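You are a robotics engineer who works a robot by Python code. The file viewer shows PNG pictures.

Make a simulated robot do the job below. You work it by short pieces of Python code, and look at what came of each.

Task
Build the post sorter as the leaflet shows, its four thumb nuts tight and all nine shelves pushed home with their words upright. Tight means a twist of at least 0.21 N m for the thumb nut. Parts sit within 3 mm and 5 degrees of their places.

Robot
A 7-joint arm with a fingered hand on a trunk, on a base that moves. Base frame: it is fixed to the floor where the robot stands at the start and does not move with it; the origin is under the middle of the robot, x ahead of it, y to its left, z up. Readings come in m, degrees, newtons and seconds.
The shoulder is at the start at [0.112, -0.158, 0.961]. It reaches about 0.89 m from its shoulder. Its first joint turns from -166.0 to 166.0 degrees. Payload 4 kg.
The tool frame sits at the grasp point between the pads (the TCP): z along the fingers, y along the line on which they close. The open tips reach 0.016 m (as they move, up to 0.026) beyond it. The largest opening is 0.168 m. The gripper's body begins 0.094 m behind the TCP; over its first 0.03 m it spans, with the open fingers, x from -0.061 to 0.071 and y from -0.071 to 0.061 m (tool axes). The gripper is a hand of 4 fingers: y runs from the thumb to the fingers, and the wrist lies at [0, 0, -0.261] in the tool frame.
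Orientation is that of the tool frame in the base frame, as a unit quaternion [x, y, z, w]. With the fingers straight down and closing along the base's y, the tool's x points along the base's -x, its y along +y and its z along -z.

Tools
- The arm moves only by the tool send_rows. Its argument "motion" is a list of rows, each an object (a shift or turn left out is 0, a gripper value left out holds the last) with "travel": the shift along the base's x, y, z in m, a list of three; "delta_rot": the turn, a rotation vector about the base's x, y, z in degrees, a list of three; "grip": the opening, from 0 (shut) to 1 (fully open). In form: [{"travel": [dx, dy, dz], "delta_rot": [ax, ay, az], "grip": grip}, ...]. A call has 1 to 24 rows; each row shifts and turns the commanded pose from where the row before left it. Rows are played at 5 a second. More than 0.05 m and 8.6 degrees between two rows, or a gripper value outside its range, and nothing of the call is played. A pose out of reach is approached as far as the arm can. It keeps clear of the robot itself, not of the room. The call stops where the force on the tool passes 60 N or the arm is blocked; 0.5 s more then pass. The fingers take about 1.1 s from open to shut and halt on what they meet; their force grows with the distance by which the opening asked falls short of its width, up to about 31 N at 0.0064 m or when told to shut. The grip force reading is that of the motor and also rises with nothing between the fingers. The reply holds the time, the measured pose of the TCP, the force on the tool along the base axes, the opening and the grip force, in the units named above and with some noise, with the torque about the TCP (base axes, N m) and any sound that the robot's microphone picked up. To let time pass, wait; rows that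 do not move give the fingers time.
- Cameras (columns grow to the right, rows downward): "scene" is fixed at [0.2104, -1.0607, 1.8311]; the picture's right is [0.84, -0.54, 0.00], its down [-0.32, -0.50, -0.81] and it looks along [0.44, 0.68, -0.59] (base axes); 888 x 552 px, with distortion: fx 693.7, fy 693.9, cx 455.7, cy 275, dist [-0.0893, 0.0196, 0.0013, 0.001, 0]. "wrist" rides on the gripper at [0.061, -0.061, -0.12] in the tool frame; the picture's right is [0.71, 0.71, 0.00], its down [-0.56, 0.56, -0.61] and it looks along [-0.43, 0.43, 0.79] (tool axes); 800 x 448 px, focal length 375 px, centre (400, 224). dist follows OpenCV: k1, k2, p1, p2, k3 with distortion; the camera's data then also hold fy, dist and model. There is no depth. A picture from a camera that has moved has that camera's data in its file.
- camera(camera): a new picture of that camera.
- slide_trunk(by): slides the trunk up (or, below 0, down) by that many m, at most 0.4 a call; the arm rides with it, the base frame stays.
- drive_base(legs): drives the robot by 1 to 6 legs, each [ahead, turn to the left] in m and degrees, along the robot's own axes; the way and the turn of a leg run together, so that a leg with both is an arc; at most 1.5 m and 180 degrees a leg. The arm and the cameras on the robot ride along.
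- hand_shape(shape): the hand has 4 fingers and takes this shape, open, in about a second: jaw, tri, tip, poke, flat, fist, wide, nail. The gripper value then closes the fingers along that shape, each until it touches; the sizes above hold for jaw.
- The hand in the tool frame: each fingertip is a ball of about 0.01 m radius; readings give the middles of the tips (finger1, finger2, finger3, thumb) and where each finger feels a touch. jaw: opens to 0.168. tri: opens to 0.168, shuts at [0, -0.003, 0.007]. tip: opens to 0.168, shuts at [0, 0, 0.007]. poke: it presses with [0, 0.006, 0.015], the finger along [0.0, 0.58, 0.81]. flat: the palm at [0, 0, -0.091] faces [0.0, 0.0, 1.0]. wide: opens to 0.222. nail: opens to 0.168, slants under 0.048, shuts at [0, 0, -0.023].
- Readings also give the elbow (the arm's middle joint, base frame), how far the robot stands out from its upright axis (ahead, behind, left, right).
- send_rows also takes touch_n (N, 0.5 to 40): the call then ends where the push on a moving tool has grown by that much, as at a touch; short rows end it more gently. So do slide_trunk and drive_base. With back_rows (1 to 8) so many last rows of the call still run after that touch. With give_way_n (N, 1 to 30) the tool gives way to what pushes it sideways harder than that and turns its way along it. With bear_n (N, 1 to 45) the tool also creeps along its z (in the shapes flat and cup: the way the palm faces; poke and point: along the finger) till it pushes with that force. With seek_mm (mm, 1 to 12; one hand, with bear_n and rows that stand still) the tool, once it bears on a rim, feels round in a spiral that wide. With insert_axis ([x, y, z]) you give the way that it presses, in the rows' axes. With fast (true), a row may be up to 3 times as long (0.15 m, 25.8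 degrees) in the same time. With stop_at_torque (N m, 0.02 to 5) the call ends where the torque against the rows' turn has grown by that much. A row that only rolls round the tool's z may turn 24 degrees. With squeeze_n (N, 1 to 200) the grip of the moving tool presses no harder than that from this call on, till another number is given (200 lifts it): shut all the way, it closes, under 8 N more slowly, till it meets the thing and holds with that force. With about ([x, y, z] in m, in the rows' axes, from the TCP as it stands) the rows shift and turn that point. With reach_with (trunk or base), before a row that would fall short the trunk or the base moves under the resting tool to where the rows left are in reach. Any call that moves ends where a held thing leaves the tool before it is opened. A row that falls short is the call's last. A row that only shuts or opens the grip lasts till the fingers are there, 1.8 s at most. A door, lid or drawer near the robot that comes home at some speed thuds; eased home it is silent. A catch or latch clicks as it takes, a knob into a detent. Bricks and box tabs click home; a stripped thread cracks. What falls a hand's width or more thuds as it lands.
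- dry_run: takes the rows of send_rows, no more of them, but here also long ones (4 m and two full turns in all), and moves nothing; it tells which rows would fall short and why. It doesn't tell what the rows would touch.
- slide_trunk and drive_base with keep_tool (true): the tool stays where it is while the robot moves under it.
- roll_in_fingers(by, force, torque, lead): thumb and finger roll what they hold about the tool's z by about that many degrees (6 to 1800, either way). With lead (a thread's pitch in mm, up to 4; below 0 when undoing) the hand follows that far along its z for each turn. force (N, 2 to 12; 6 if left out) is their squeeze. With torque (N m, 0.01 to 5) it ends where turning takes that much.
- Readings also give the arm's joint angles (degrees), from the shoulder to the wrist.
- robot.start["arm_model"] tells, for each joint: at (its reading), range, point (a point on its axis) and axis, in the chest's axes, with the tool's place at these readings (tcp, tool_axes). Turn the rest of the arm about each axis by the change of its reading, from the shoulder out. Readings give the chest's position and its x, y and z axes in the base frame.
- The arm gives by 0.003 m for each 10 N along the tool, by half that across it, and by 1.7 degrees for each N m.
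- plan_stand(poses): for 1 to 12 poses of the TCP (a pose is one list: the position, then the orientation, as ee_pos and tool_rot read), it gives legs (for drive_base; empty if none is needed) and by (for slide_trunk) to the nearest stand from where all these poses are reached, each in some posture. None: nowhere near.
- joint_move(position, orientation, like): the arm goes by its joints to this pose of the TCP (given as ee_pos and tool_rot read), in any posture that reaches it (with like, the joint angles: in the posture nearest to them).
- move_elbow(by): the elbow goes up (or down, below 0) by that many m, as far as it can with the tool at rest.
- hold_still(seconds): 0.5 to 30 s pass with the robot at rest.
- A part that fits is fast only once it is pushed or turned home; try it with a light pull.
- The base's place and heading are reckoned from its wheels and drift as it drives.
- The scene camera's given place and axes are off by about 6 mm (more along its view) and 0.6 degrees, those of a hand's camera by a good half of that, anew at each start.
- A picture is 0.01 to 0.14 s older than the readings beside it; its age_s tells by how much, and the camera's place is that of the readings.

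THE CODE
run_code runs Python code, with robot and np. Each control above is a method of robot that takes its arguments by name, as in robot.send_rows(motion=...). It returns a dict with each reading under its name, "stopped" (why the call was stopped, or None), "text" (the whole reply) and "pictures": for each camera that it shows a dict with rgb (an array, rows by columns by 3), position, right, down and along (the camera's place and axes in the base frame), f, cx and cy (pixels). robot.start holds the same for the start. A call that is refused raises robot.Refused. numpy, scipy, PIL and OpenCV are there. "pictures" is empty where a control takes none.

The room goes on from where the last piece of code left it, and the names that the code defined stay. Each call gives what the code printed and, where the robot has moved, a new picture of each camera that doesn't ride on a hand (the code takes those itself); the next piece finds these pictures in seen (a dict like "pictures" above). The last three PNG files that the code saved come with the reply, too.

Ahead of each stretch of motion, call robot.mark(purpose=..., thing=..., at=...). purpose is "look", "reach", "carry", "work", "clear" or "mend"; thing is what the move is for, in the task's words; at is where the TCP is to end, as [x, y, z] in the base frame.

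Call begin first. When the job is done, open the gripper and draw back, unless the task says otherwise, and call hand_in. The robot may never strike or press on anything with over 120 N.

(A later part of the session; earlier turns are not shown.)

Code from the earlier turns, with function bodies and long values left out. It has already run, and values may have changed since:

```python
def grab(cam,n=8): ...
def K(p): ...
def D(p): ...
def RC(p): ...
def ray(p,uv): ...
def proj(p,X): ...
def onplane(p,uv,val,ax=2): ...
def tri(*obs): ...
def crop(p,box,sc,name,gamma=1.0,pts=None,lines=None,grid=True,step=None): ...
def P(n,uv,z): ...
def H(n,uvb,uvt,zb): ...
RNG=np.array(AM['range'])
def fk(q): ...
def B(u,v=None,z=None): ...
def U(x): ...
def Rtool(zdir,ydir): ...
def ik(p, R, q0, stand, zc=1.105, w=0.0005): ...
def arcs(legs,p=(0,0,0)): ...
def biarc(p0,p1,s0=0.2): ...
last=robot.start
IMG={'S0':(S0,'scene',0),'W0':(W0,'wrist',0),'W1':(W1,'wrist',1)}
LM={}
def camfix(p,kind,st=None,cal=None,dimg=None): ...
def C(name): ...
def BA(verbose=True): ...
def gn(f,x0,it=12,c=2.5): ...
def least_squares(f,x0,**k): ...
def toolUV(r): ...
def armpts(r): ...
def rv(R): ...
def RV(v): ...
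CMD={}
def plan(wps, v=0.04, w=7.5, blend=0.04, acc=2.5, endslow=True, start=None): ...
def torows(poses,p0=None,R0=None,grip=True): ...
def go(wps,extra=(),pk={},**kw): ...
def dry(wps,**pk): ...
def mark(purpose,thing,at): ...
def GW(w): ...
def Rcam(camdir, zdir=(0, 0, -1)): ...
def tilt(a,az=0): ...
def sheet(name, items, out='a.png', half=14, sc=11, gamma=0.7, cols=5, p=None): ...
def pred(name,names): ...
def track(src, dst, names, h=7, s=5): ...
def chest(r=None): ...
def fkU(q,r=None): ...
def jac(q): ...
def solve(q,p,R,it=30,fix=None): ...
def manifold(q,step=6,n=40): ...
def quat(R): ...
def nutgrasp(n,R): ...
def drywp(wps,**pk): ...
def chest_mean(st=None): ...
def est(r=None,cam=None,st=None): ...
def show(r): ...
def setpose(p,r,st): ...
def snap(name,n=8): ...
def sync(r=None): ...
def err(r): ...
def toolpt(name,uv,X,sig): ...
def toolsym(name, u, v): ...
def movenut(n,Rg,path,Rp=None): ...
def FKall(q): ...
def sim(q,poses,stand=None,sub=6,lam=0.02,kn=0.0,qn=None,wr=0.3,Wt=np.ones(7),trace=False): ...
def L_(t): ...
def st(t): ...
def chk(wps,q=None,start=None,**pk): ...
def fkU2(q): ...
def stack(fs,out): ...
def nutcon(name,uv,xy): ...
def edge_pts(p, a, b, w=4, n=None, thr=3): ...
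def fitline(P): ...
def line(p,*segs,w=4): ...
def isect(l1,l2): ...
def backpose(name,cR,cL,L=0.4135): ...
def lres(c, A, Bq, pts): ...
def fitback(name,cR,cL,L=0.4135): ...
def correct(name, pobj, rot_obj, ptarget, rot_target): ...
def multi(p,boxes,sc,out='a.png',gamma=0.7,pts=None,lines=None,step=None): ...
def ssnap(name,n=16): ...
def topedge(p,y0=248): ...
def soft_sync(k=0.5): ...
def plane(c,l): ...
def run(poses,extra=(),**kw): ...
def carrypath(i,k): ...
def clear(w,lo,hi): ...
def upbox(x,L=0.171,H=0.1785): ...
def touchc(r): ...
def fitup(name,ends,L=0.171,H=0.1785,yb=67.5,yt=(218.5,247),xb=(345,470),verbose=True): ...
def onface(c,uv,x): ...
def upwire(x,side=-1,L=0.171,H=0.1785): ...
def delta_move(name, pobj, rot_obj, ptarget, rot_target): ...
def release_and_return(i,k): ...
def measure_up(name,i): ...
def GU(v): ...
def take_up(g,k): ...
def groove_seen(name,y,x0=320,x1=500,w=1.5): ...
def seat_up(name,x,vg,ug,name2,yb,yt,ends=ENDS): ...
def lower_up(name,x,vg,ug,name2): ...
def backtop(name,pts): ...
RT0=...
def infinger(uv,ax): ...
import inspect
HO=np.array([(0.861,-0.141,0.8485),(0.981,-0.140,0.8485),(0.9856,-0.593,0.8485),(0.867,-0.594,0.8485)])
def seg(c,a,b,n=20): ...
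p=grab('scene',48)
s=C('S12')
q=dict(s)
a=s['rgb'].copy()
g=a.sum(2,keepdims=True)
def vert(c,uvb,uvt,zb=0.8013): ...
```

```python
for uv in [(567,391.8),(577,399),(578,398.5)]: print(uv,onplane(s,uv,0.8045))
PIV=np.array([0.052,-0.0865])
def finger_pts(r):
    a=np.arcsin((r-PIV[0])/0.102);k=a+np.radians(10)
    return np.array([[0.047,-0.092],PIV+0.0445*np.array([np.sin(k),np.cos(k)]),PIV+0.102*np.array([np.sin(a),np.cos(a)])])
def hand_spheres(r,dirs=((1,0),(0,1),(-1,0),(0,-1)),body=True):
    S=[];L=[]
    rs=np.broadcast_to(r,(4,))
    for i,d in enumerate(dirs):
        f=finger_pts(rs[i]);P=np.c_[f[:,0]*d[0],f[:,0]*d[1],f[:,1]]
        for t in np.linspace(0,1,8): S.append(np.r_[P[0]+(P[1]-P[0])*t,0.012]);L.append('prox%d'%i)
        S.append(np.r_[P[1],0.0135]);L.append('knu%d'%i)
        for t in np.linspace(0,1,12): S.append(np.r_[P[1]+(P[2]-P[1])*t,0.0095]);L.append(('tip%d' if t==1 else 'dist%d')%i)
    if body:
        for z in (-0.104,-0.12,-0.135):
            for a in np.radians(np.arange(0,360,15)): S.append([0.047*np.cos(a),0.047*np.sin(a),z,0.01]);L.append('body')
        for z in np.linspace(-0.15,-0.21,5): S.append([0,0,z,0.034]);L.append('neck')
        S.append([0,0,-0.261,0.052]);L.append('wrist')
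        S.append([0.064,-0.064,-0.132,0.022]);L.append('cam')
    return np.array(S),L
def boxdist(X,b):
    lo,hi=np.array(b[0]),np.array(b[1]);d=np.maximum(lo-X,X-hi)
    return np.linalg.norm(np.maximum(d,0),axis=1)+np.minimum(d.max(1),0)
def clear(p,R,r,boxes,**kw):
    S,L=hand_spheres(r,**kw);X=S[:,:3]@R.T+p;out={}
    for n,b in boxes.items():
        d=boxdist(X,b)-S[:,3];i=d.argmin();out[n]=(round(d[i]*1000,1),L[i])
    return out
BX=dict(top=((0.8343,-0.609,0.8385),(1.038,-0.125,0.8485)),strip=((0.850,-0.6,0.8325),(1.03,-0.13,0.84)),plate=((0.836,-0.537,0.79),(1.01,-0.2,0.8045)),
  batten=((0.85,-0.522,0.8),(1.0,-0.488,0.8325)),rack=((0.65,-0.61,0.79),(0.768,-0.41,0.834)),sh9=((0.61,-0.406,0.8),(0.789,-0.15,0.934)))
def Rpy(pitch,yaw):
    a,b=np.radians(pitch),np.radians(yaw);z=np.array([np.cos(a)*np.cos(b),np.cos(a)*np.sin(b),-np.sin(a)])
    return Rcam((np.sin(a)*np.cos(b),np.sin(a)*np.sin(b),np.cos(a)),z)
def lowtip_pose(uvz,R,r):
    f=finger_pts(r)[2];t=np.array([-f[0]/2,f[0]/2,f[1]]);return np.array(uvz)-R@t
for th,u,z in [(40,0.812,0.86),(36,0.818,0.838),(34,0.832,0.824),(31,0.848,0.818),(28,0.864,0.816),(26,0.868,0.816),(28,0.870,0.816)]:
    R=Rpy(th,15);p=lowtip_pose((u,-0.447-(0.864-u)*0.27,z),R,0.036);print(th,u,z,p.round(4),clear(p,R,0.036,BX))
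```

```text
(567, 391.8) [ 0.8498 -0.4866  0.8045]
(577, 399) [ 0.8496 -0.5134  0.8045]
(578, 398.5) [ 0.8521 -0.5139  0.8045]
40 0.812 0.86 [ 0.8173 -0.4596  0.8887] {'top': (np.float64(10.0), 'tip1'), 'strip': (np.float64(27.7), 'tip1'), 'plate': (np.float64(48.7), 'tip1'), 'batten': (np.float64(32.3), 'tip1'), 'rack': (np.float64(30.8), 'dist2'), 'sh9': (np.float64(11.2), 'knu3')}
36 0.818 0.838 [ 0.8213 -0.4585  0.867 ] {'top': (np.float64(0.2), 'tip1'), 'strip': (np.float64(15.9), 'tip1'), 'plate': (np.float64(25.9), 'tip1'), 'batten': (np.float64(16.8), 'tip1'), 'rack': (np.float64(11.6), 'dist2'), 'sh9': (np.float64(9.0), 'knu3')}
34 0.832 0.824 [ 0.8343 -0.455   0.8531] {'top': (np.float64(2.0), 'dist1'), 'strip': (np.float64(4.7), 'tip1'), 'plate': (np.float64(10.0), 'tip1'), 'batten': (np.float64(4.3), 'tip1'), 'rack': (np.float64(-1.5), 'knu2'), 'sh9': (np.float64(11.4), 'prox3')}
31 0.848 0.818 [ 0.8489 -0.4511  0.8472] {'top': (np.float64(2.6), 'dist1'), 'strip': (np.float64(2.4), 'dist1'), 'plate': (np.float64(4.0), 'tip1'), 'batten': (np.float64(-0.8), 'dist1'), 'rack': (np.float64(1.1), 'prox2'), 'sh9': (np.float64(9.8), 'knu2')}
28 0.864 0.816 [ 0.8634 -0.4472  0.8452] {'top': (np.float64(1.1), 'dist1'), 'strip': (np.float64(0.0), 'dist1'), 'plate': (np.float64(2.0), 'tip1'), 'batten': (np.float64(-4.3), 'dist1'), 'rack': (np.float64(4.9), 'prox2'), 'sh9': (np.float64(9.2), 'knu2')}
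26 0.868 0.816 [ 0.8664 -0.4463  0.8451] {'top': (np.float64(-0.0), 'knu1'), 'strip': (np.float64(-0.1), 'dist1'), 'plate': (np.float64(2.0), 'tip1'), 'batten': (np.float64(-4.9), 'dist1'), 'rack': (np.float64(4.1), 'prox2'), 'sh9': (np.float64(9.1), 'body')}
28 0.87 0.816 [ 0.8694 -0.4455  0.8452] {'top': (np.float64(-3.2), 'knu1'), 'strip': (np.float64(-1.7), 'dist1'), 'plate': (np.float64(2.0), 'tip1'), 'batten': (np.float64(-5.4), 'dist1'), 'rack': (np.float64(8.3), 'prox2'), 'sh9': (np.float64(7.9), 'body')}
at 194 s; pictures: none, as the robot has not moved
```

```python
from scipy.optimize import minimize
BX['batten']=((0.85,-0.515,0.8),(1.0,-0.4866,0.8325));BX['rack']=((0.65,-0.61,0.79),(0.768,-0.41,0.833))
def cl2(x,u,r,yaw):
    R=Rpy(x[0],yaw);p=lowtip_pose((u,x[1]/1000,x[2]/1000),R,r);S,L=hand_spheres(r);X=S[:,:3]@R.T+p
    return np.array([(boxdist(X,b)-S[:,3]).min()*1000 for b in BX.values()]),p
for yaw in (8,15):
  for u in (0.81,0.82,0.83,0.84,0.85,0.857,0.862):
    f=lambda x:np.log(np.exp(-cl2(x,u,0.036,yaw)[0]/0.7).sum())+0.002*(x[0]-33)**2
    o=minimize(f,[35,-445,820 if u>0.835 else 845],method='Nelder-Mead');c_,p=cl2(o.x,u,0.036,yaw)
    print(yaw,u,o.x.round(1),p.round(4),c_.round(1))
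print(list(BX))
```

```text
code95:9: RuntimeWarning: divide by zero encountered in log
  f=lambda x:np.log(np.exp(-cl2(x,u,0.036,yaw)[0]/0.7).sum())+0.002*(x[0]-33)**2
scipy/optimize/_optimize.py:869: RuntimeWarning: invalid value encountered in subtract
  np.max(np.abs(fsim[0] - fsim[1:])) <= fatol):
8 0.81 [   4.6 -746.9 1613.8] [ 0.798  -0.7486  1.6404] [757.2 768.7 813.4 793.1 767.6 727.9]
8 0.82 [  26.2 -726.8 1436.5] [ 0.8185 -0.727   1.4656] [586.  596.5 643.9 623.6 602.8 574.2]
8 0.83 [  -0.  -771.3 1506.9] [ 0.8159 -0.7733  1.5324] [649.9 661.7 710.  691.6 661.6 640.6]
8 0.84 [  32.8 -452.4  821. ] [ 0.8418 -0.4521  0.8502] [3.3 3.6 7.  1.6 2.6 1.7]
8 0.85 [  17.1 -839.  1468.8] [ 0.8439 -0.8398  1.4973] [643.7 654.6 710.1 693.4 658.3 660.9]
8 0.857 [   1.6 -648.6 1494.5] [ 0.8436 -0.6505  1.5203] [623.4 633.2 672.3 648.7 635.5 576.7]
8 0.862 [  -7.8 -762.7 1441.8] [ 0.8446 -0.7651  1.4651] [574.6 585.9 635.7 617.3 577.7 574.7]
15 0.81 [  26.2 -726.8 1436.5] [ 0.8085 -0.7272  1.4656] [586.6 597.5 644.6 624.6 602.  574. ]
15 0.82 [  18.7 -771.3 1506.9] [ 0.8148 -0.7727  1.5356] [663.5 674.3 723.9 704.6 679.6 657.5]
15 0.83 [  -0.  -771.3 1506.9] [ 0.8162 -0.775   1.5324] [651.7 663.7 712.5 694.5 663.2 644.6]
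15 0.84 [  25.8 -682.7 1463.2] [ 0.8383 -0.6831  1.4923] [607.1 616.6 660.2 637.4 625.9 578.3]
15 0.85 [  25.8 -682.7 1463.2] [ 0.8483 -0.6831  1.4923] [607.1 616.4 660.2 637.2 627.  579.2]
15 0.857 [  -7.8 -762.7 1441.8] [ 0.84   -0.7672  1.4651] [576.7 588.2 638.5 620.5 586.2 578.7]
15 0.862 [   9.1 -740.7 1465.4] [ 0.8523 -0.7433  1.4928] [611.5 622.6 670.5 651.  626.2 601.1]
['top', 'strip', 'plate', 'batten', 'rack', 'sh9']
at 194 s; pictures: none, as the robot has not moved
```

```python
S_,L_=hand_spheres(0.036)
def cl3(th,yaw,u,v,z):
    R=Rpy(th,yaw);p=lowtip_pose((u,v,z),R,0.036);X=S_[:,:3]@R.T+p
    return np.array([(boxdist(X,b)-S_[:,3]).min()*1000 for b in BX.values()]),p
for yaw in (10,18):
  for u in (0.81,0.82,0.83,0.84,0.85,0.857,0.862):
    best=None
    for th in range(28,46,2):
        for v in np.arange(-0.46,-0.43,0.002):
            for z in np.arange(0.815,0.85,0.0015):
                c_,p=cl3(th,yaw,u,v,z);f=np.exp(-c_/0.8).sum()
                if best is None or f<best[0]: best=(f,th,v,z,p,c_)
    print(yaw,u,best[1],round(best[2],4),round(best[3],4),best[4].round(4),best[5].round(1))
```

```text
10 0.81 44 -0.46 0.8495 [ 0.8173 -0.4587  0.8777] [10.4 27.3 40.4 30.  24.2 10.4]
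10 0.82 40 -0.46 0.8255 [ 0.8254 -0.4591  0.8542] [ 6.5 15.  14.5 16.1  6.  10.6]
10 0.83 40 -0.458 0.824 [ 0.8354 -0.4571  0.8527] [ 3.3  8.2 10.1  6.5  5.4  8.6]
10 0.84 34 -0.45 0.821 [ 0.8424 -0.4496  0.8501] [2.7 3.3 7.  3.3 2.7 2.3]
10 0.85 30 -0.448 0.818 [ 0.8504 -0.4479  0.8472] [3.3 2.8 4.  1.4 3.1 1.3]
10 0.857 28 -0.446 0.8165 [ 0.8564 -0.4461  0.8457] [ 3.5  2.5  2.5  0.6  3.3 -0.2]
10 0.862 28 -0.446 0.8165 [ 0.8614 -0.4461  0.8457] [ 2.4  1.   2.5 -1.3  5.8 -0.2]
18 0.81 44 -0.46 0.833 [ 0.8171 -0.4577  0.8612] [ 7.8 20.1 24.3 22.7  8.5  8. ]
18 0.82 42 -0.46 0.8255 [ 0.8261 -0.458   0.8539] [ 5.  13.7 13.  12.8  5.7 12.8]
18 0.83 40 -0.45 0.8225 [ 0.8352 -0.4483  0.8512] [2.5 6.2 8.5 7.8 3.2 7.6]
18 0.84 38 -0.446 0.8195 [ 0.8442 -0.4446  0.8483] [0.7 2.9 5.5 5.8 2.9 7. ]
18 0.85 32 -0.442 0.8165 [ 0.8513 -0.4416  0.8456] [1.7 2.3 2.5 4.3 2.6 3.7]
18 0.857 28 -0.44 0.8165 [ 0.8564 -0.4402  0.8457] [2.  1.1 2.5 2.5 1.8 2.6]
18 0.862 28 -0.438 0.815 [ 0.8614 -0.4382  0.8442] [1.8 1.  1.  1.7 3.5 2.8]
at 194 s; pictures: none, as the robot has not moved
```

```python
YW=17
def ent(th,u,v,z): 
    R=Rpy(th,YW);return lowtip_pose((u,v,z),R,0.036),R
pre=ent(44,0.808,-0.461,0.862)
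st=(np.array([0.924,-0.367,0.885]),RT0,1.0)
Rmid=RV(0.55*rv(pre[1]@RT0.T))@RT0
wps=[((0.915,-0.385,0.95),RV(0.12*rv(pre[1]@RT0.T))@RT0,0.55),((0.865,-0.44,0.965),Rmid,0.33),((0.822,-0.46,0.925),RV(0.95*rv(pre[1]@RT0.T))@RT0,GW(0.052)),(pre[0],pre[1],GW(0.052))]
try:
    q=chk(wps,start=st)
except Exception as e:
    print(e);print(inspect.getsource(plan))
ps=plan(wps,start=st)
for p,R,g in ps: print(p.round(3),round(g,2),{k:v for k,v in clear(p,R,g*0.084+0.01,BX).items() if v[0]<40})
```

```text
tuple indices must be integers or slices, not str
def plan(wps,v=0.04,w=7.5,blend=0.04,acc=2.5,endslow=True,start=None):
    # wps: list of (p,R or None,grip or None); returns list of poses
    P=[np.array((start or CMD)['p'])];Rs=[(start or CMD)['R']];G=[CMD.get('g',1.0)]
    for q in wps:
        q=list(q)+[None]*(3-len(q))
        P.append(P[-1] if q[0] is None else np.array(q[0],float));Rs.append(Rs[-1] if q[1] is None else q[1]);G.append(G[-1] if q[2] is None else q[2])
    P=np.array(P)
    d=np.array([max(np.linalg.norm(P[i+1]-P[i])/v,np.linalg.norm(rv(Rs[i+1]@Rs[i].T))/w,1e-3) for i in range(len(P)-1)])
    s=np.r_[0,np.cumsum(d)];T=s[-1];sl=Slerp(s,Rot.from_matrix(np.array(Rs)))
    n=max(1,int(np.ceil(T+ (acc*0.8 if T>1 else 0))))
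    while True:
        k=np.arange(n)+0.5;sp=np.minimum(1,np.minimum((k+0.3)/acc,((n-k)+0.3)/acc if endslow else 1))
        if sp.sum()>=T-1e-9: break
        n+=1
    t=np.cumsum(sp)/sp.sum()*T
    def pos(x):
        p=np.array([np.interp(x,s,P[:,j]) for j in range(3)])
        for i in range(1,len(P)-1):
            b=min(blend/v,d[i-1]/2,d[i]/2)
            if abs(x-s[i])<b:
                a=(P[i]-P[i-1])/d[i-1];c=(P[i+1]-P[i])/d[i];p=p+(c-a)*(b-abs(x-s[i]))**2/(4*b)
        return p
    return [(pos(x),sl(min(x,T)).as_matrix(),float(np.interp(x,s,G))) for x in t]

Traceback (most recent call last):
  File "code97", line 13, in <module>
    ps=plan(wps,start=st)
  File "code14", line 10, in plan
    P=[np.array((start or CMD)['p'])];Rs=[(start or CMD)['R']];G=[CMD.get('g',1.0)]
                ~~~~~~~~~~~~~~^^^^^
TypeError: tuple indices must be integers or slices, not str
at 194 s; pictures: none, as the robot has not moved
```

```python
st=dict(p=np.array([0.924,-0.367,0.885]),R=RT0)
q=chk(wps,start=st)
ps=plan(wps,start=st)
for p,R,g in ps: print(p.round(3),round(g,2),{k:v for k,v in clear(p,R,g*0.084+0.01,BX).items() if v[0]<40})
ENT=[ent(42,0.818,-0.459,0.832),ent(40,0.83,-0.452,0.823),ent(37,0.84,-0.447,0.8195),ent(32,0.85,-0.443,0.817),ent(28,0.858,-0.4405,0.816)]
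q2=chk([(p,R,None) for p,R in ENT],q=q,start=dict(p=pre[0],R=pre[1]))
for p,R in ENT: print(p.round(4),clear(p,R,0.036,BX))
print(fkU2(q2)[2].round(3))
```

```text
rows 19 end [ 23.  67.  34. 124. -50.  27.  50.] err 0.0 
  min [  2.  33.  25.  96. -53.  27. -32.] max [ 23.  67.  34. 124.  -2.  61.  53.]
[ 0.923 -0.37   0.895] 0.93 {'top': (np.float64(26.7), 'tip2'), 'strip': (np.float64(35.2), 'tip2'), 'sh9': (np.float64(36.1), 'tip3')}
[ 0.919 -0.376  0.918] 0.77 {}
[ 0.914 -0.385  0.942] 0.55 {}
[ 0.908 -0.393  0.952] 0.52 {}
[ 0.901 -0.4    0.954] 0.49 {}
[ 0.895 -0.408  0.956] 0.46 {}
[ 0.888 -0.415  0.958] 0.43 {}
[ 0.881 -0.423  0.96 ] 0.4 {}
[ 0.874 -0.43   0.962] 0.37 {}
[ 0.867 -0.437  0.963] 0.34 {}
[ 0.861 -0.442  0.961] 0.33 {}
[ 0.854 -0.445  0.955] 0.32 {}
[ 0.848 -0.448  0.949] 0.32 {}
[ 0.842 -0.451  0.943] 0.32 {'sh9': (np.float64(36.4), 'dist2')}
[ 0.835 -0.454  0.937] 0.32 {'sh9': (np.float64(32.6), 'dist2')}
[ 0.829 -0.457  0.932] 0.31 {'sh9': (np.float64(29.5), 'dist2')}
[ 0.823 -0.459  0.924] 0.31 {'top': (np.float64(39.8), 'tip1'), 'sh9': (np.float64(27.0), 'dist2')}
[ 0.818 -0.459  0.902] 0.31 {'top': (np.float64(21.0), 'tip1'), 'strip': (np.float64(37.2), 'tip1'), 'sh9': (np.float64(19.2), 'knu3')}
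[ 0.815 -0.459  0.89 ] 0.31 {'top': (np.float64(13.7), 'tip1'), 'strip': (np.float64(31.5), 'tip1'), 'batten': (np.float64(36.0), 'tip1'), 'rack': (np.float64(32.3), 'dist2'), 'sh9': (np.float64(11.2), 'knu3')}
rows 5 end [ 26.  65.  58. 119. -62.  17.  40.] err 0.0 
  min [ 23.  65.  37. 119. -62.  17.  40.] max [ 26.  67.  58. 124. -50.  25.  49.]
[ 0.8242 -0.4571  0.8604] {'top': (np.float64(1.5), 'tip1'), 'strip': (np.float64(15.1), 'tip1'), 'plate': (np.float64(20.0), 'tip1'), 'batten': (np.float64(15.3), 'tip1'), 'rack': (np.float64(10.6), 'dist2'), 'sh9': (np.float64(11.0), 'prox3')}
[ 0.8352 -0.4504  0.8517] {'top': (np.float64(2.2), 'dist1'), 'strip': (np.float64(6.2), 'tip1'), 'plate': (np.float64(9.0), 'tip1'), 'batten': (np.float64(6.7), 'tip1'), 'rack': (np.float64(3.8), 'knu2'), 'sh9': (np.float64(9.0), 'prox3')}
[ 0.8438 -0.4458  0.8484] {'top': (np.float64(1.3), 'dist1'), 'strip': (np.float64(3.2), 'dist1'), 'plate': (np.float64(5.5), 'tip1'), 'batten': (np.float64(5.0), 'dist1'), 'rack': (np.float64(2.2), 'knu2'), 'sh9': (np.float64(7.0), 'knu2')}
[ 0.8514 -0.4426  0.8461] {'top': (np.float64(1.7), 'dist1'), 'strip': (np.float64(2.1), 'dist1'), 'plate': (np.float64(3.0), 'tip1'), 'batten': (np.float64(3.7), 'dist1'), 'rack': (np.float64(3.1), 'prox2'), 'sh9': (np.float64(3.6), 'knu2')}
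[ 0.8574 -0.4407  0.8452] {'top': (np.float64(2.4), 'dist1'), 'strip': (np.float64(1.5), 'dist1'), 'plate': (np.float64(2.0), 'tip1'), 'batten': (np.float64(2.1), 'dist1'), 'rack': (np.float64(2.2), 'prox2'), 'sh9': (np.float64(2.4), 'knu2')}
[[ 0.423 -0.144  0.942]
 [ 0.573 -0.215  1.022]
 [ 0.573 -0.215  1.102]
 [ 0.572 -0.455  1.212]
 [ 0.571 -0.505  1.003]
 [ 0.637 -0.508  0.968]
 [ 0.696 -0.49   0.935]]
at 194 s; pictures: none, as the robot has not moved
```

```python
mark('mend','top',pre[0])
r=run([(np.array([0.9235,-0.367,z]),RT0,1.0) for z in (0.853,0.865,0.878,0.887)])
print(r['fingertips'],r.get('touch'))
r=robot.hand_shape(shape='jaw');show(r);CMD['g']=1.0
r=go(wps,extra=[{}])
print(r['fingertips'],r.get('touch'))
snap('W44');ssnap('S13')
pt,Rt=IMG['W44'][0]['tool'];tips=np.array(last['fingertips'])@Rt.T+pt;print(tips)
c=C('W44');s=C('S13')
TB2=np.array([(1.036,-0.124,0.8485),(1.0395,-0.608,0.8485),(0.8361,-0.6093,0.8485),(0.831,-0.126,0.8485)])
def boxl(c,b):
    lo,hi=b;P=[(lo[0],lo[1],hi[2]),(hi[0],lo[1],hi[2]),(hi[0],hi[1],hi[2]),(lo[0],hi[1],hi[2])]
    out=[]
    for i in range(4):
        try: out.append(seg(c,np.array(P[i]),np.array(P[(i+1)%4])))
        except Exception: pass
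    return out
crop(c,(0,0,800,448),2,'a.png',0.6,lines=[seg(c,TB2[2],TB2[3])]+boxl(c,BX['rack'])+boxl(c,BX['plate']))
crop(s,(420,230,690,450),5.5,'b.png',0.7,pts=proj(s,tips))
```

```text
t 195.2 stop None uvz [ 0.9219 -0.3663  0.886 ] F [-0.6  0.7  0.9] T [-0.04  0.02  0.03] w 0.1676 gf 0.0 q [1.9, 31.9, 29.6, 102.3, 0.2, 48.1, -33.8] chest z 1.1023
   est [ 0.9216 -0.3664  0.8865] est-cmd mm [-1.9  0.6 -0.5] deg [-0.14  0.04 -0.06]
   >> ["joints allow a turn about the tool's z of: [210.0, -150.0]"]
[[0.1238, 0.0004, -0.0122], [-0.0006, 0.0941, 0.0072], [-0.1242, 0.0001, -0.0121], [-0.0002, -0.0937, 0.0069]] None
t 196.1 stop None uvz [ 0.9218 -0.3663  0.8858] F [0.4 0.2 0.4] T [-0.02  0.02  0.  ] w 0.1675 gf 0.1 q [1.9, 31.9, 29.6, 102.3, 0.2, 48.1, -33.8] chest z 1.1023
t 200.4 stop None uvz [ 0.8123 -0.4566  0.8907] F [-0.4  0.8  0.8] T [-0.02 -0.01 -0.01] w 0.0531 gf 0.0 q [24.9, 65.7, 33.6, 125.7, -50.2, 26.2, 49.1] chest z 1.1023
   est [ 0.8119 -0.4575  0.8901] est-cmd mm [-3.2  1.3 -0.1] deg [-0.04 -0.11 -0.  ]
   >> ["joints allow a turn about the tool's z of: [120.0, -270.0]"]
[[0.0343, 0.0001, 0.0056], [-0.0001, 0.0345, 0.0071], [-0.0354, 0.0004, 0.0054], [0.0007, -0.035, 0.0063]] None
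[[ 0.839  -0.4748  0.9035]
 [ 0.8078 -0.4845  0.8675]
 [ 0.7917 -0.4381  0.868 ]
 [ 0.8259 -0.428   0.9038]]
at 200 s; pictures: scene, a.png, b.png
```

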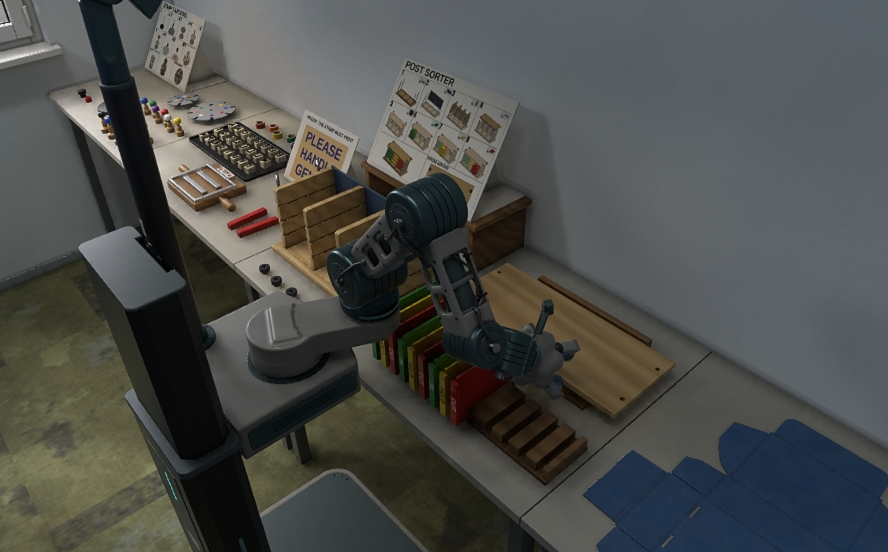

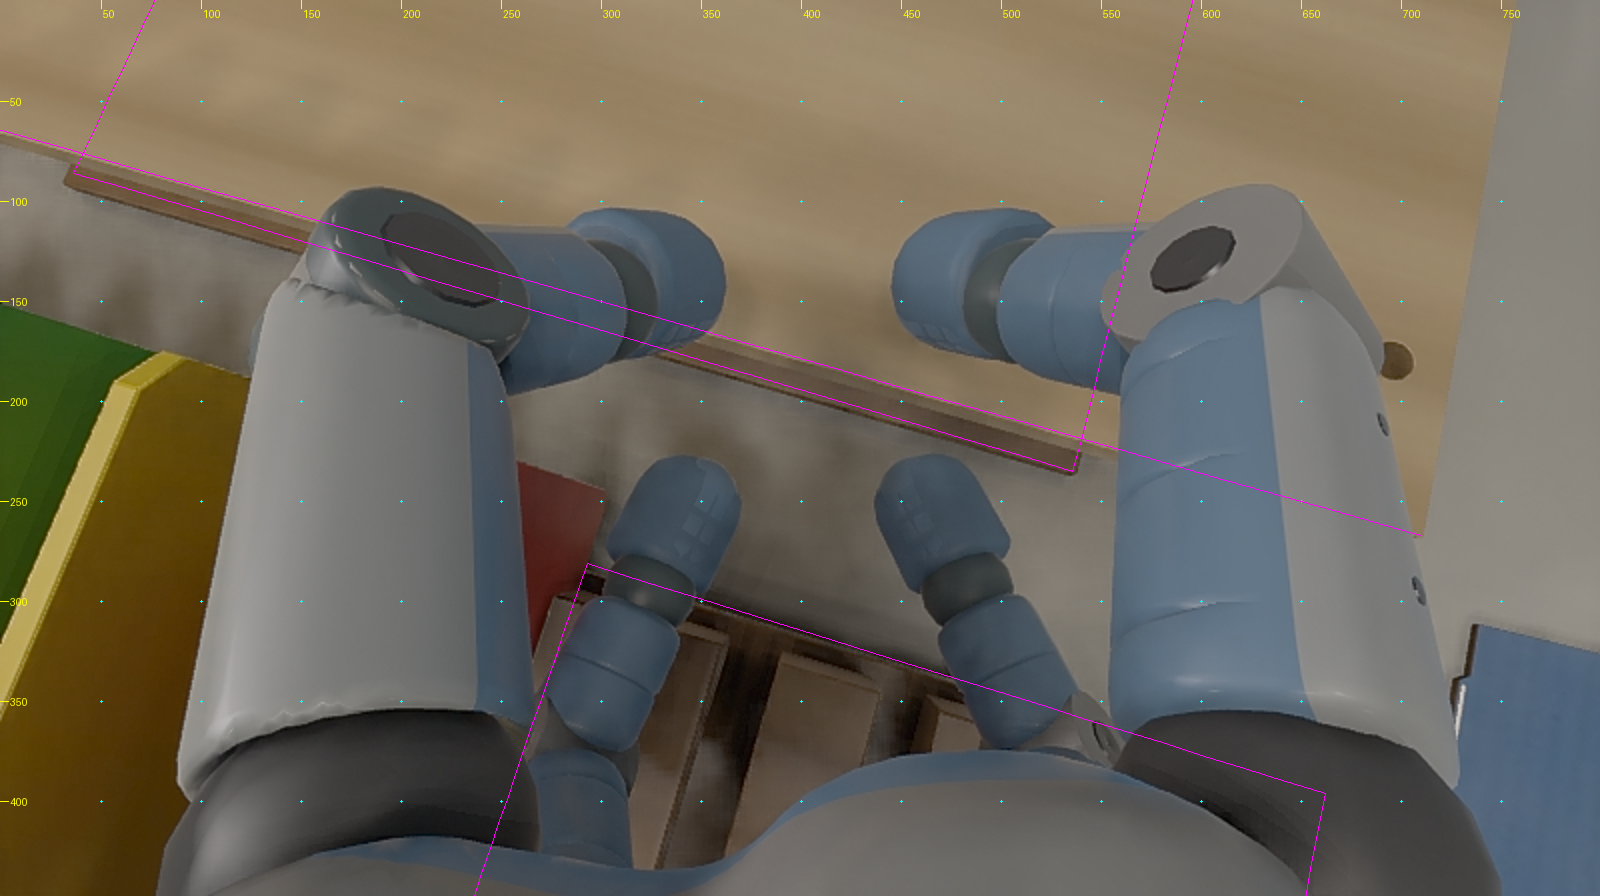

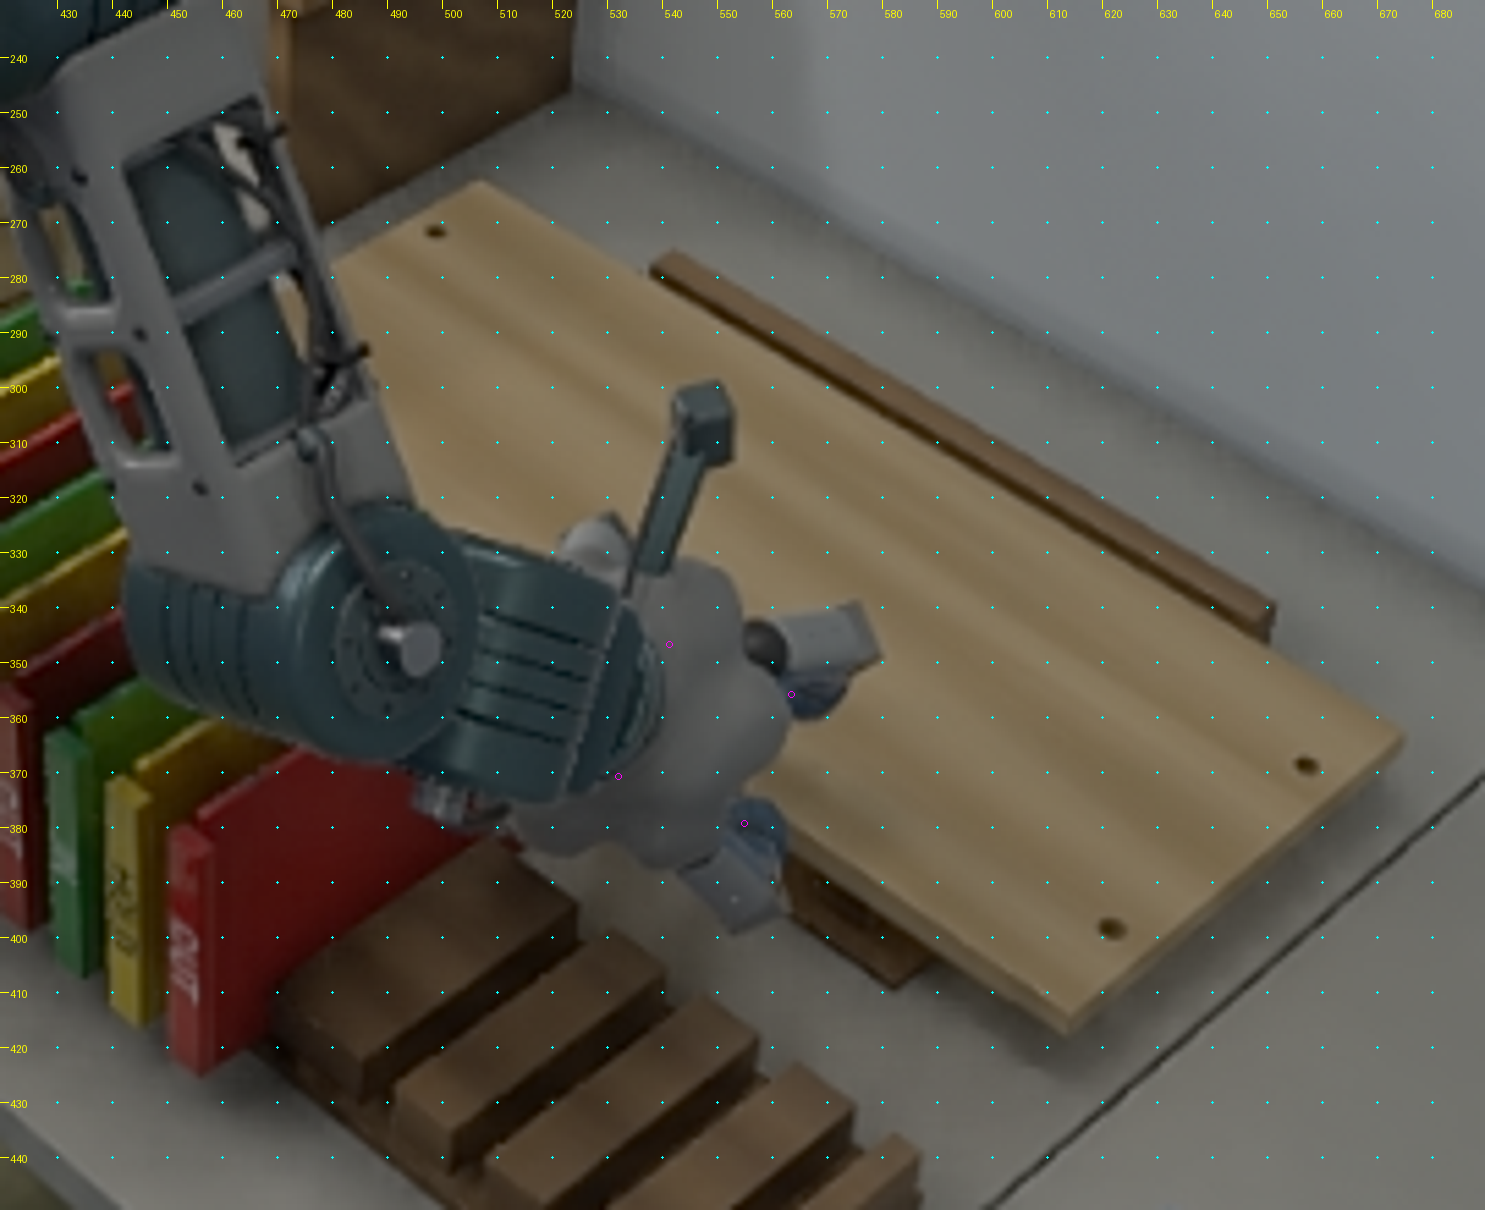

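```python
c=C('W44');pt,Rt=IMG['W44'][0]['tool']
def toolray(c,pt,Rt,uv): return Rt.T@(c['position']-pt),Rt.T@ray(c,uv)
def hit(uv,ax,val,name='W44'):
    o,d=toolray(C(name),*IMG[name][0]['tool'],uv);return (o+d*(val-o[ax])/d[ax]).round(4)
for w in (0.009,0.011,0.013):
    print(w,hit((596,129),1,-w),hit((221,130),0,w),hit((552,368),0,w))
print('outline',[hit(uv,1,-0.011) for uv in [(628,92),(650,110),(560,165),(552,150),(600,100)]])
print('dip joint',hit((490,150),1,0),hit((485,295),0,0))
print('shelf9 rear bottom',onplane(c,(302,245),0.815),onplane(c,(262,230),0.86),'shelf8 top',onplane(c,(62,191),0.926),onplane(c,(87,177),0.933))
crop(c,(420,60,760,400),4.5,'a.png',0.6)
```

```text
0.009 [ 0.0662 -0.009  -0.0436] [ 0.009  -0.0658 -0.0432] [ 0.009   0.0694 -0.0419]
0.011 [ 0.066  -0.011  -0.0465] [ 0.011  -0.0657 -0.0462] [ 0.011   0.0642 -0.045 ]
0.013 [ 0.0657 -0.013  -0.0493] [ 0.013  -0.0655 -0.0492] [ 0.013   0.0591 -0.048 ]
outline [array([ 0.0748, -0.011 , -0.0424]), array([ 0.0744, -0.011 , -0.0516]), array([ 0.0565, -0.011 , -0.0495]), array([ 0.0569, -0.011 , -0.0432]), array([ 0.0704, -0.011 , -0.0385])]
dip joint [ 0.0406  0.     -0.005 ] [ 0.      0.0484 -0.0135]
shelf9 rear bottom [ 0.7879 -0.4032  0.815 ] [ 0.7888 -0.3952  0.86  ] shelf8 top [ 0.7817 -0.3601  0.926 ] [ 0.7878 -0.3717  0.933 ]
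at 200 s; pictures: a.png
```

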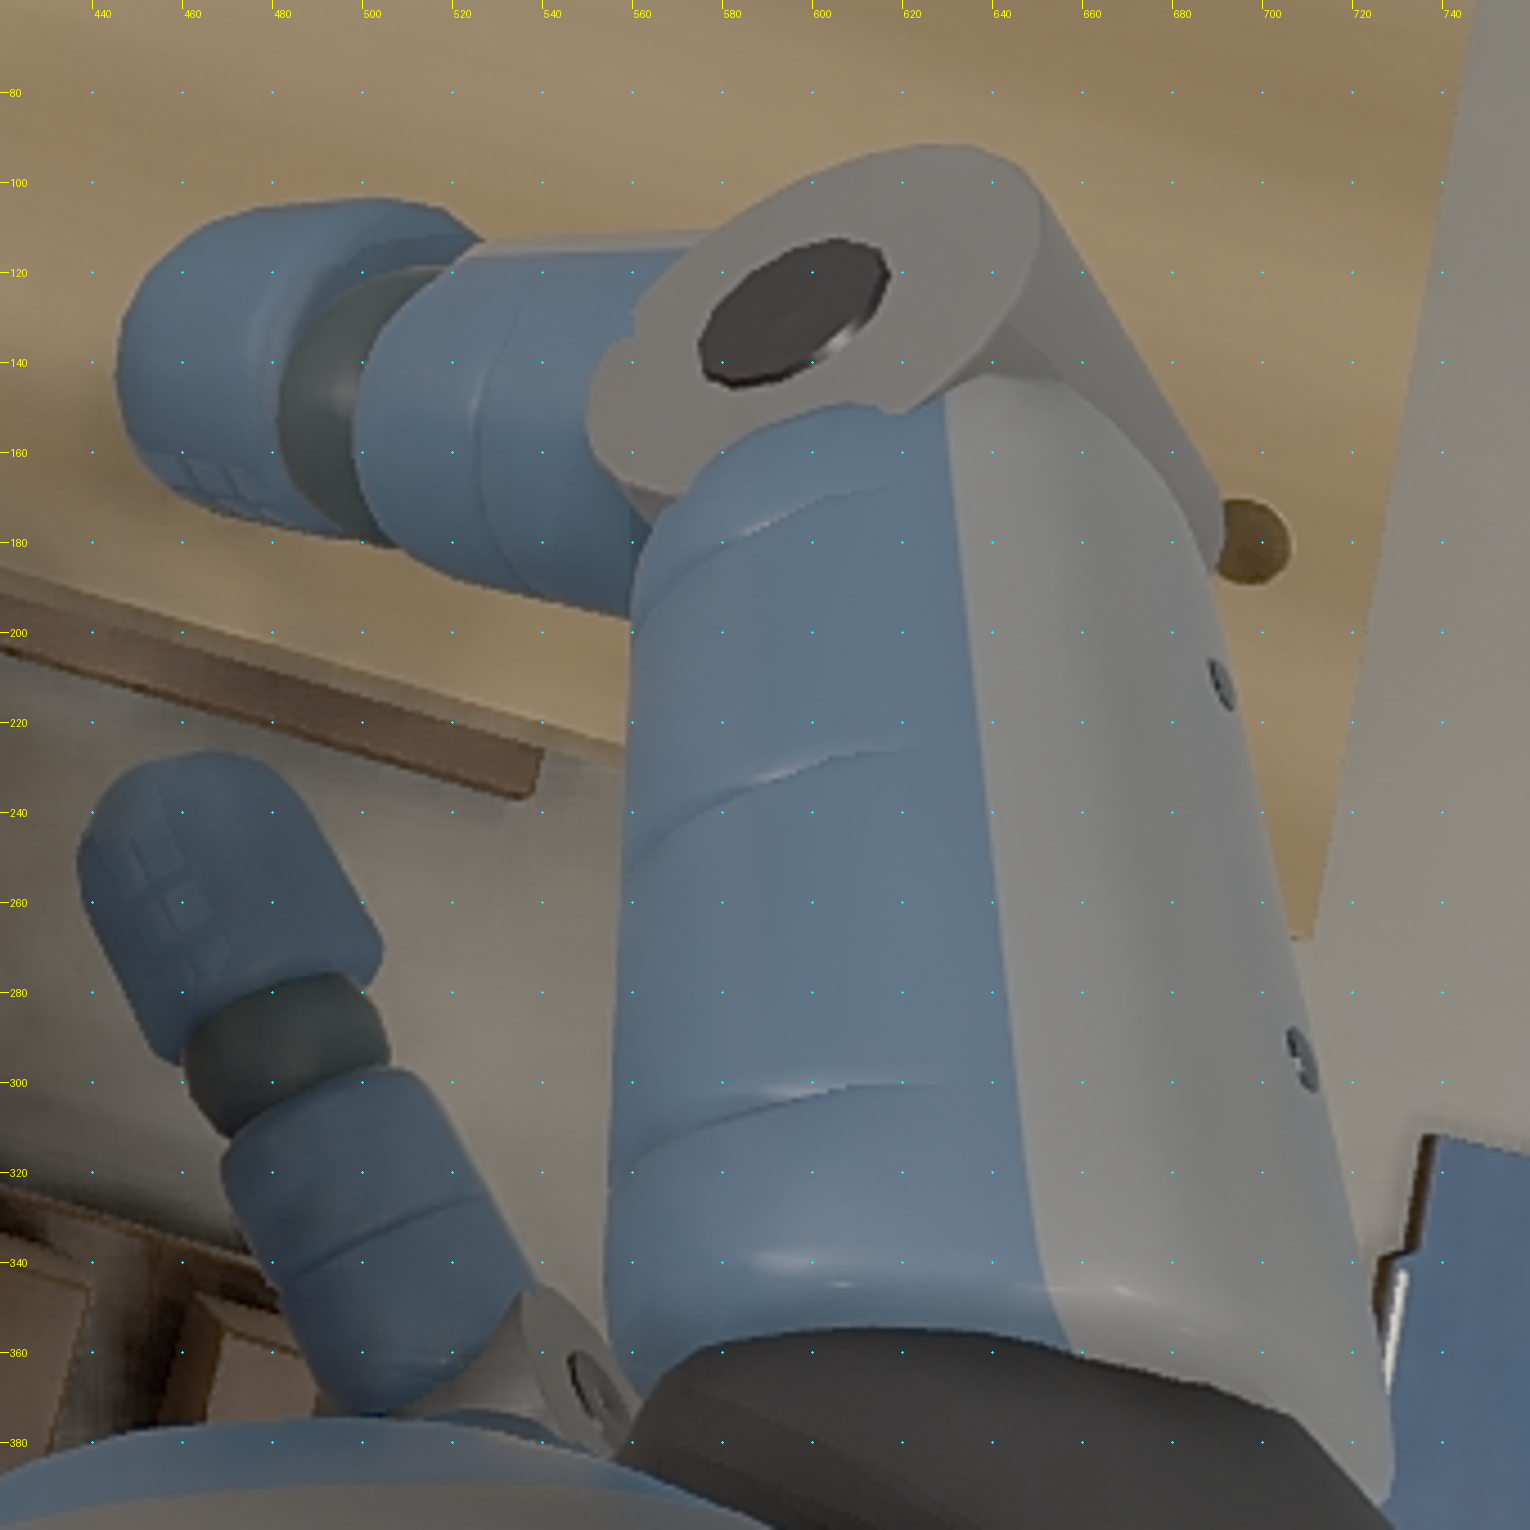

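```python
def finger_pts(r,z=0.0062):
    b=np.array([0.046,-0.092]);t=np.array([r,z]);d=np.linalg.norm(t-b);L1,L2=0.0506,0.060
    a=np.arctan2(*(t-b))+np.arccos(np.clip((L1**2+d*d-L2**2)/(2*L1*d),-1,1))
    return np.array([b,b+L1*np.array([np.sin(a),np.cos(a)]),t])
def hand_spheres(r,dirs=((1,0),(0,1),(-1,0),(0,-1)),body=True):
    S=[];L=[]
    rs=np.broadcast_to(r,(4,))
    for i,d in enumerate(dirs):
        f=finger_pts(rs[i]);P=np.c_[f[:,0]*d[0],f[:,0]*d[1],f[:,1]]
        for t in np.linspace(0,1,10): S.append(np.r_[P[0]+(P[1]-P[0])*t,0.0105]);L.append('prox%d'%i)
        S.append(np.r_[P[1],0.011]);L.append('knu%d'%i)
        for t in np.linspace(0,1,14): S.append(np.r_[P[1]+(P[2]-P[1])*t,0.0095]);L.append(('tip%d' if t==1 else 'dist%d')%i)
    if body:
        for z in (-0.104,-0.12,-0.135):
            for a in np.radians(np.arange(0,360,15)): S.append([0.047*np.cos(a),0.047*np.sin(a),z,0.01]);L.append('body')
        for z in np.linspace(-0.15,-0.21,5): S.append([0,0,z,0.034]);L.append('neck')
        S.append([0,0,-0.261,0.052]);L.append('wrist')
        S.append([0.064,-0.064,-0.132,0.022]);L.append('cam')
    return np.array(S),L
print(finger_pts(0.035),finger_pts(0.02))
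BX['sh9']=((0.61,-0.405,0.8),(0.789,-0.15,0.934));BX['rack']=((0.65,-0.61,0.79),(0.766,-0.41,0.833))
S_,L_=hand_spheres(0.035)
def cl3(th,yaw,u,v,z):
    R=Rpy(th,yaw);p=lowtip_pose((u,v,z),R,0.035);X=S_[:,:3]@R.T+p
    return np.array([(boxdist(X,b)-S_[:,3]).min()*1000 for b in BX.values()]),p
for yaw in (17,24):
  for u in (0.81,0.82,0.83,0.84,0.85,0.857,0.862):
    best=None
    for th in range(30,54,2):
        for v in np.arange(-0.46,-0.43,0.002):
            for z in np.arange(0.815,0.84,0.0015):
                c_,p=cl3(th,yaw,u,v,z);f=np.exp(-c_/0.8).sum()
                if best is None or f<best[0]: best=(f,th,v,z,p,c_)
    print(yaw,u,best[1],round(best[2],4),round(best[3],4),best[4].round(4),best[5].round(1))
```

```text
[[ 0.046  -0.092 ]
 [ 0.0657 -0.0454]
 [ 0.035   0.0062]] [[ 0.046  -0.092 ]
 [ 0.0554 -0.0423]
 [ 0.02    0.0062]]
17 0.81 52 -0.46 0.836 [ 0.825  -0.4554  0.8561] [ 7.7 17.  27.2 23.6 10.  10.6]
17 0.82 48 -0.46 0.8285 [ 0.8336 -0.4558  0.8497] [ 2.7 12.1 16.1 13.5  5.1 14.1]
17 0.83 44 -0.452 0.8255 [ 0.8422 -0.4483  0.8476] [ 1.1  5.1 11.5  7.3  1.7  6.9]
17 0.84 42 -0.448 0.8225 [ 0.8514 -0.4445  0.845 ] [0.3 0.9 8.5 3.9 1.7 3. ]
17 0.85 32 -0.444 0.8195 [ 0.8575 -0.4417  0.8438] [ 3.5  2.   5.5  0.9  1.1 -0.3]
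17 0.857 30 -0.442 0.818 [ 0.8637 -0.44    0.8425] [ 2.9  2.8  4.  -1.8  3.7 -2.1]
17 0.862 36 -0.438 0.818 [ 0.8711 -0.4352  0.8417] [ 0.  -0.7  4.  -2.  14.1 -2.4]
24 0.81 52 -0.46 0.8345 [ 0.8243 -0.4536  0.8546] [ 5.3 15.5 24.5 20.8  7.4  8.3]
24 0.82 48 -0.46 0.827 [ 0.833  -0.4542  0.8482] [ 2.1 10.6 13.8 10.8  2.5 12.9]
24 0.83 46 -0.448 0.824 [ 0.8423 -0.4425  0.8457] [ 0.3  3.6 10.   8.7  2.   9.6]
24 0.84 44 -0.442 0.821 [ 0.8516 -0.4368  0.8431] [-1.4  0.8  7.   5.6  0.1  4.8]
24 0.85 34 -0.438 0.8195 [ 0.8579 -0.4345  0.8435] [2.3 0.5 5.5 1.6 1.  1.9]
24 0.857 30 -0.434 0.818 [ 0.8634 -0.4312  0.8425] [ 2.9  2.   4.  -0.5  2.4 -1.8]
24 0.862 30 -0.432 0.8165 [ 0.8684 -0.4292  0.841 ] [ 1.4  2.7  2.5 -2.5  5.7 -3.1]
at 200 s; pictures: none, as the robot has not moved
```

```python
YW=20
def ent(th,u,v,z): 
    R=Rpy(th,YW);return lowtip_pose((u,v,z),R,0.035),R
E=[ent(47,0.809,-0.461,0.845),ent(48,0.813,-0.46,0.833),ent(47.5,0.82,-0.458,0.828),ent(44,0.83,-0.451,0.825),ent(39,0.84,-0.445,0.8215),ent(33,0.85,-0.441,0.8197),ent(31,0.853,-0.44,0.819)]
for p,R in E: print(p.round(4),{k:float(v[0]) for k,v in clear(p,R,0.035,BX).items()})
soft_sync(0.3)
mark('reach','top',E[-1][0])
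r=go([(p,R,None) for p,R in E[:3]],pk=dict(v=0.008,w=2.5,acc=1.0,blend=0.006),touch_n=3,extra=[{}])
print(r['fingertips'],r.get('touch'))
snap('W45')
pt,Rt=IMG['W45'][0]['tool'];tips=np.array(last['fingertips'])@Rt.T+pt;print(pt,tips);print(clear(pt,Rt,0.035,BX))
c=C('W45')
crop(c,(0,0,800,448),2,'a.png',0.6,lines=[seg(c,TB2[2],TB2[3])]+boxl(c,BX['rack'])+boxl(c,BX['plate']))
```

```text
[ 0.822  -0.4563  0.8664] {'top': 7.3, 'strip': 23.4, 'plate': 35.0, 'batten': 25.4, 'rack': 14.8, 'sh9': 7.4}
[ 0.8264 -0.4551  0.8542] {'top': 4.5, 'strip': 16.6, 'plate': 22.5, 'batten': 19.2, 'rack': 5.9, 'sh9': 9.4}
[ 0.8332 -0.4532  0.8493] {'top': 2.5, 'strip': 11.9, 'plate': 15.2, 'batten': 12.7, 'rack': 3.8, 'sh9': 11.9}
[ 0.842  -0.4466  0.8471] {'top': 0.9, 'strip': 4.3, 'plate': 11.0, 'batten': 7.4, 'rack': 1.2, 'sh9': 9.2}
[ 0.8501 -0.4413  0.8446] {'top': 1.8, 'strip': 1.4, 'plate': 7.5, 'batten': 5.3, 'rack': -2.3, 'sh9': 3.7}
[ 0.8578 -0.4382  0.8438] {'top': 3.2, 'strip': 1.2, 'plate': 5.7, 'batten': 1.7, 'rack': 1.4, 'sh9': 0.2}
[ 0.86   -0.4375  0.8434] {'top': 3.4, 'strip': 1.8, 'plate': 5.0, 'batten': 0.5, 'rack': 1.5, 'sh9': -0.7}
t 202.6 stop None uvz [ 0.8338 -0.4548  0.8492] F [-0.5 -0.4  0.8] T [-0.04  0.03 -0.02] w 0.0531 gf 0.1 q [22.5, 61.3, 40.0, 120.9, -45.4, 22.7, 48.5] chest z 1.1023
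   est [ 0.8333 -0.4544  0.8493] est-cmd mm [ 0.  -1.2 -0. ] deg [-0.26 -0.01  0.17]
   >> ['touch: [-, [0.0081, 0.0312, 0.0092], -, -]', "joints allow a turn about the tool's z of: [120.0, -280.0]"]
[[0.0343, 0.0001, 0.0056], [-0.0001, 0.0345, 0.0071], [-0.0354, 0.0004, 0.0054], [0.0007, -0.035, 0.0063]] [None, [0.0081, 0.0312, 0.0092], None, None]
[ 0.8333 -0.4543  0.8493] [[ 0.8619 -0.4696  0.8616]
 [ 0.8292 -0.4818  0.8277]
 [ 0.8106 -0.4364  0.8282]
 [ 0.8464 -0.4236  0.8616]]
{'top': (np.float64(2.3), 'tip1'), 'strip': (np.float64(12.0), 'tip0'), 'plate': (np.float64(15.3), 'tip1'), 'batten': (np.float64(12.3), 'tip1'), 'rack': (np.float64(3.8), 'dist2'), 'sh9': (np.float64(12.6), 'prox3')}
at 203 s; pictures: scene, a.png
```

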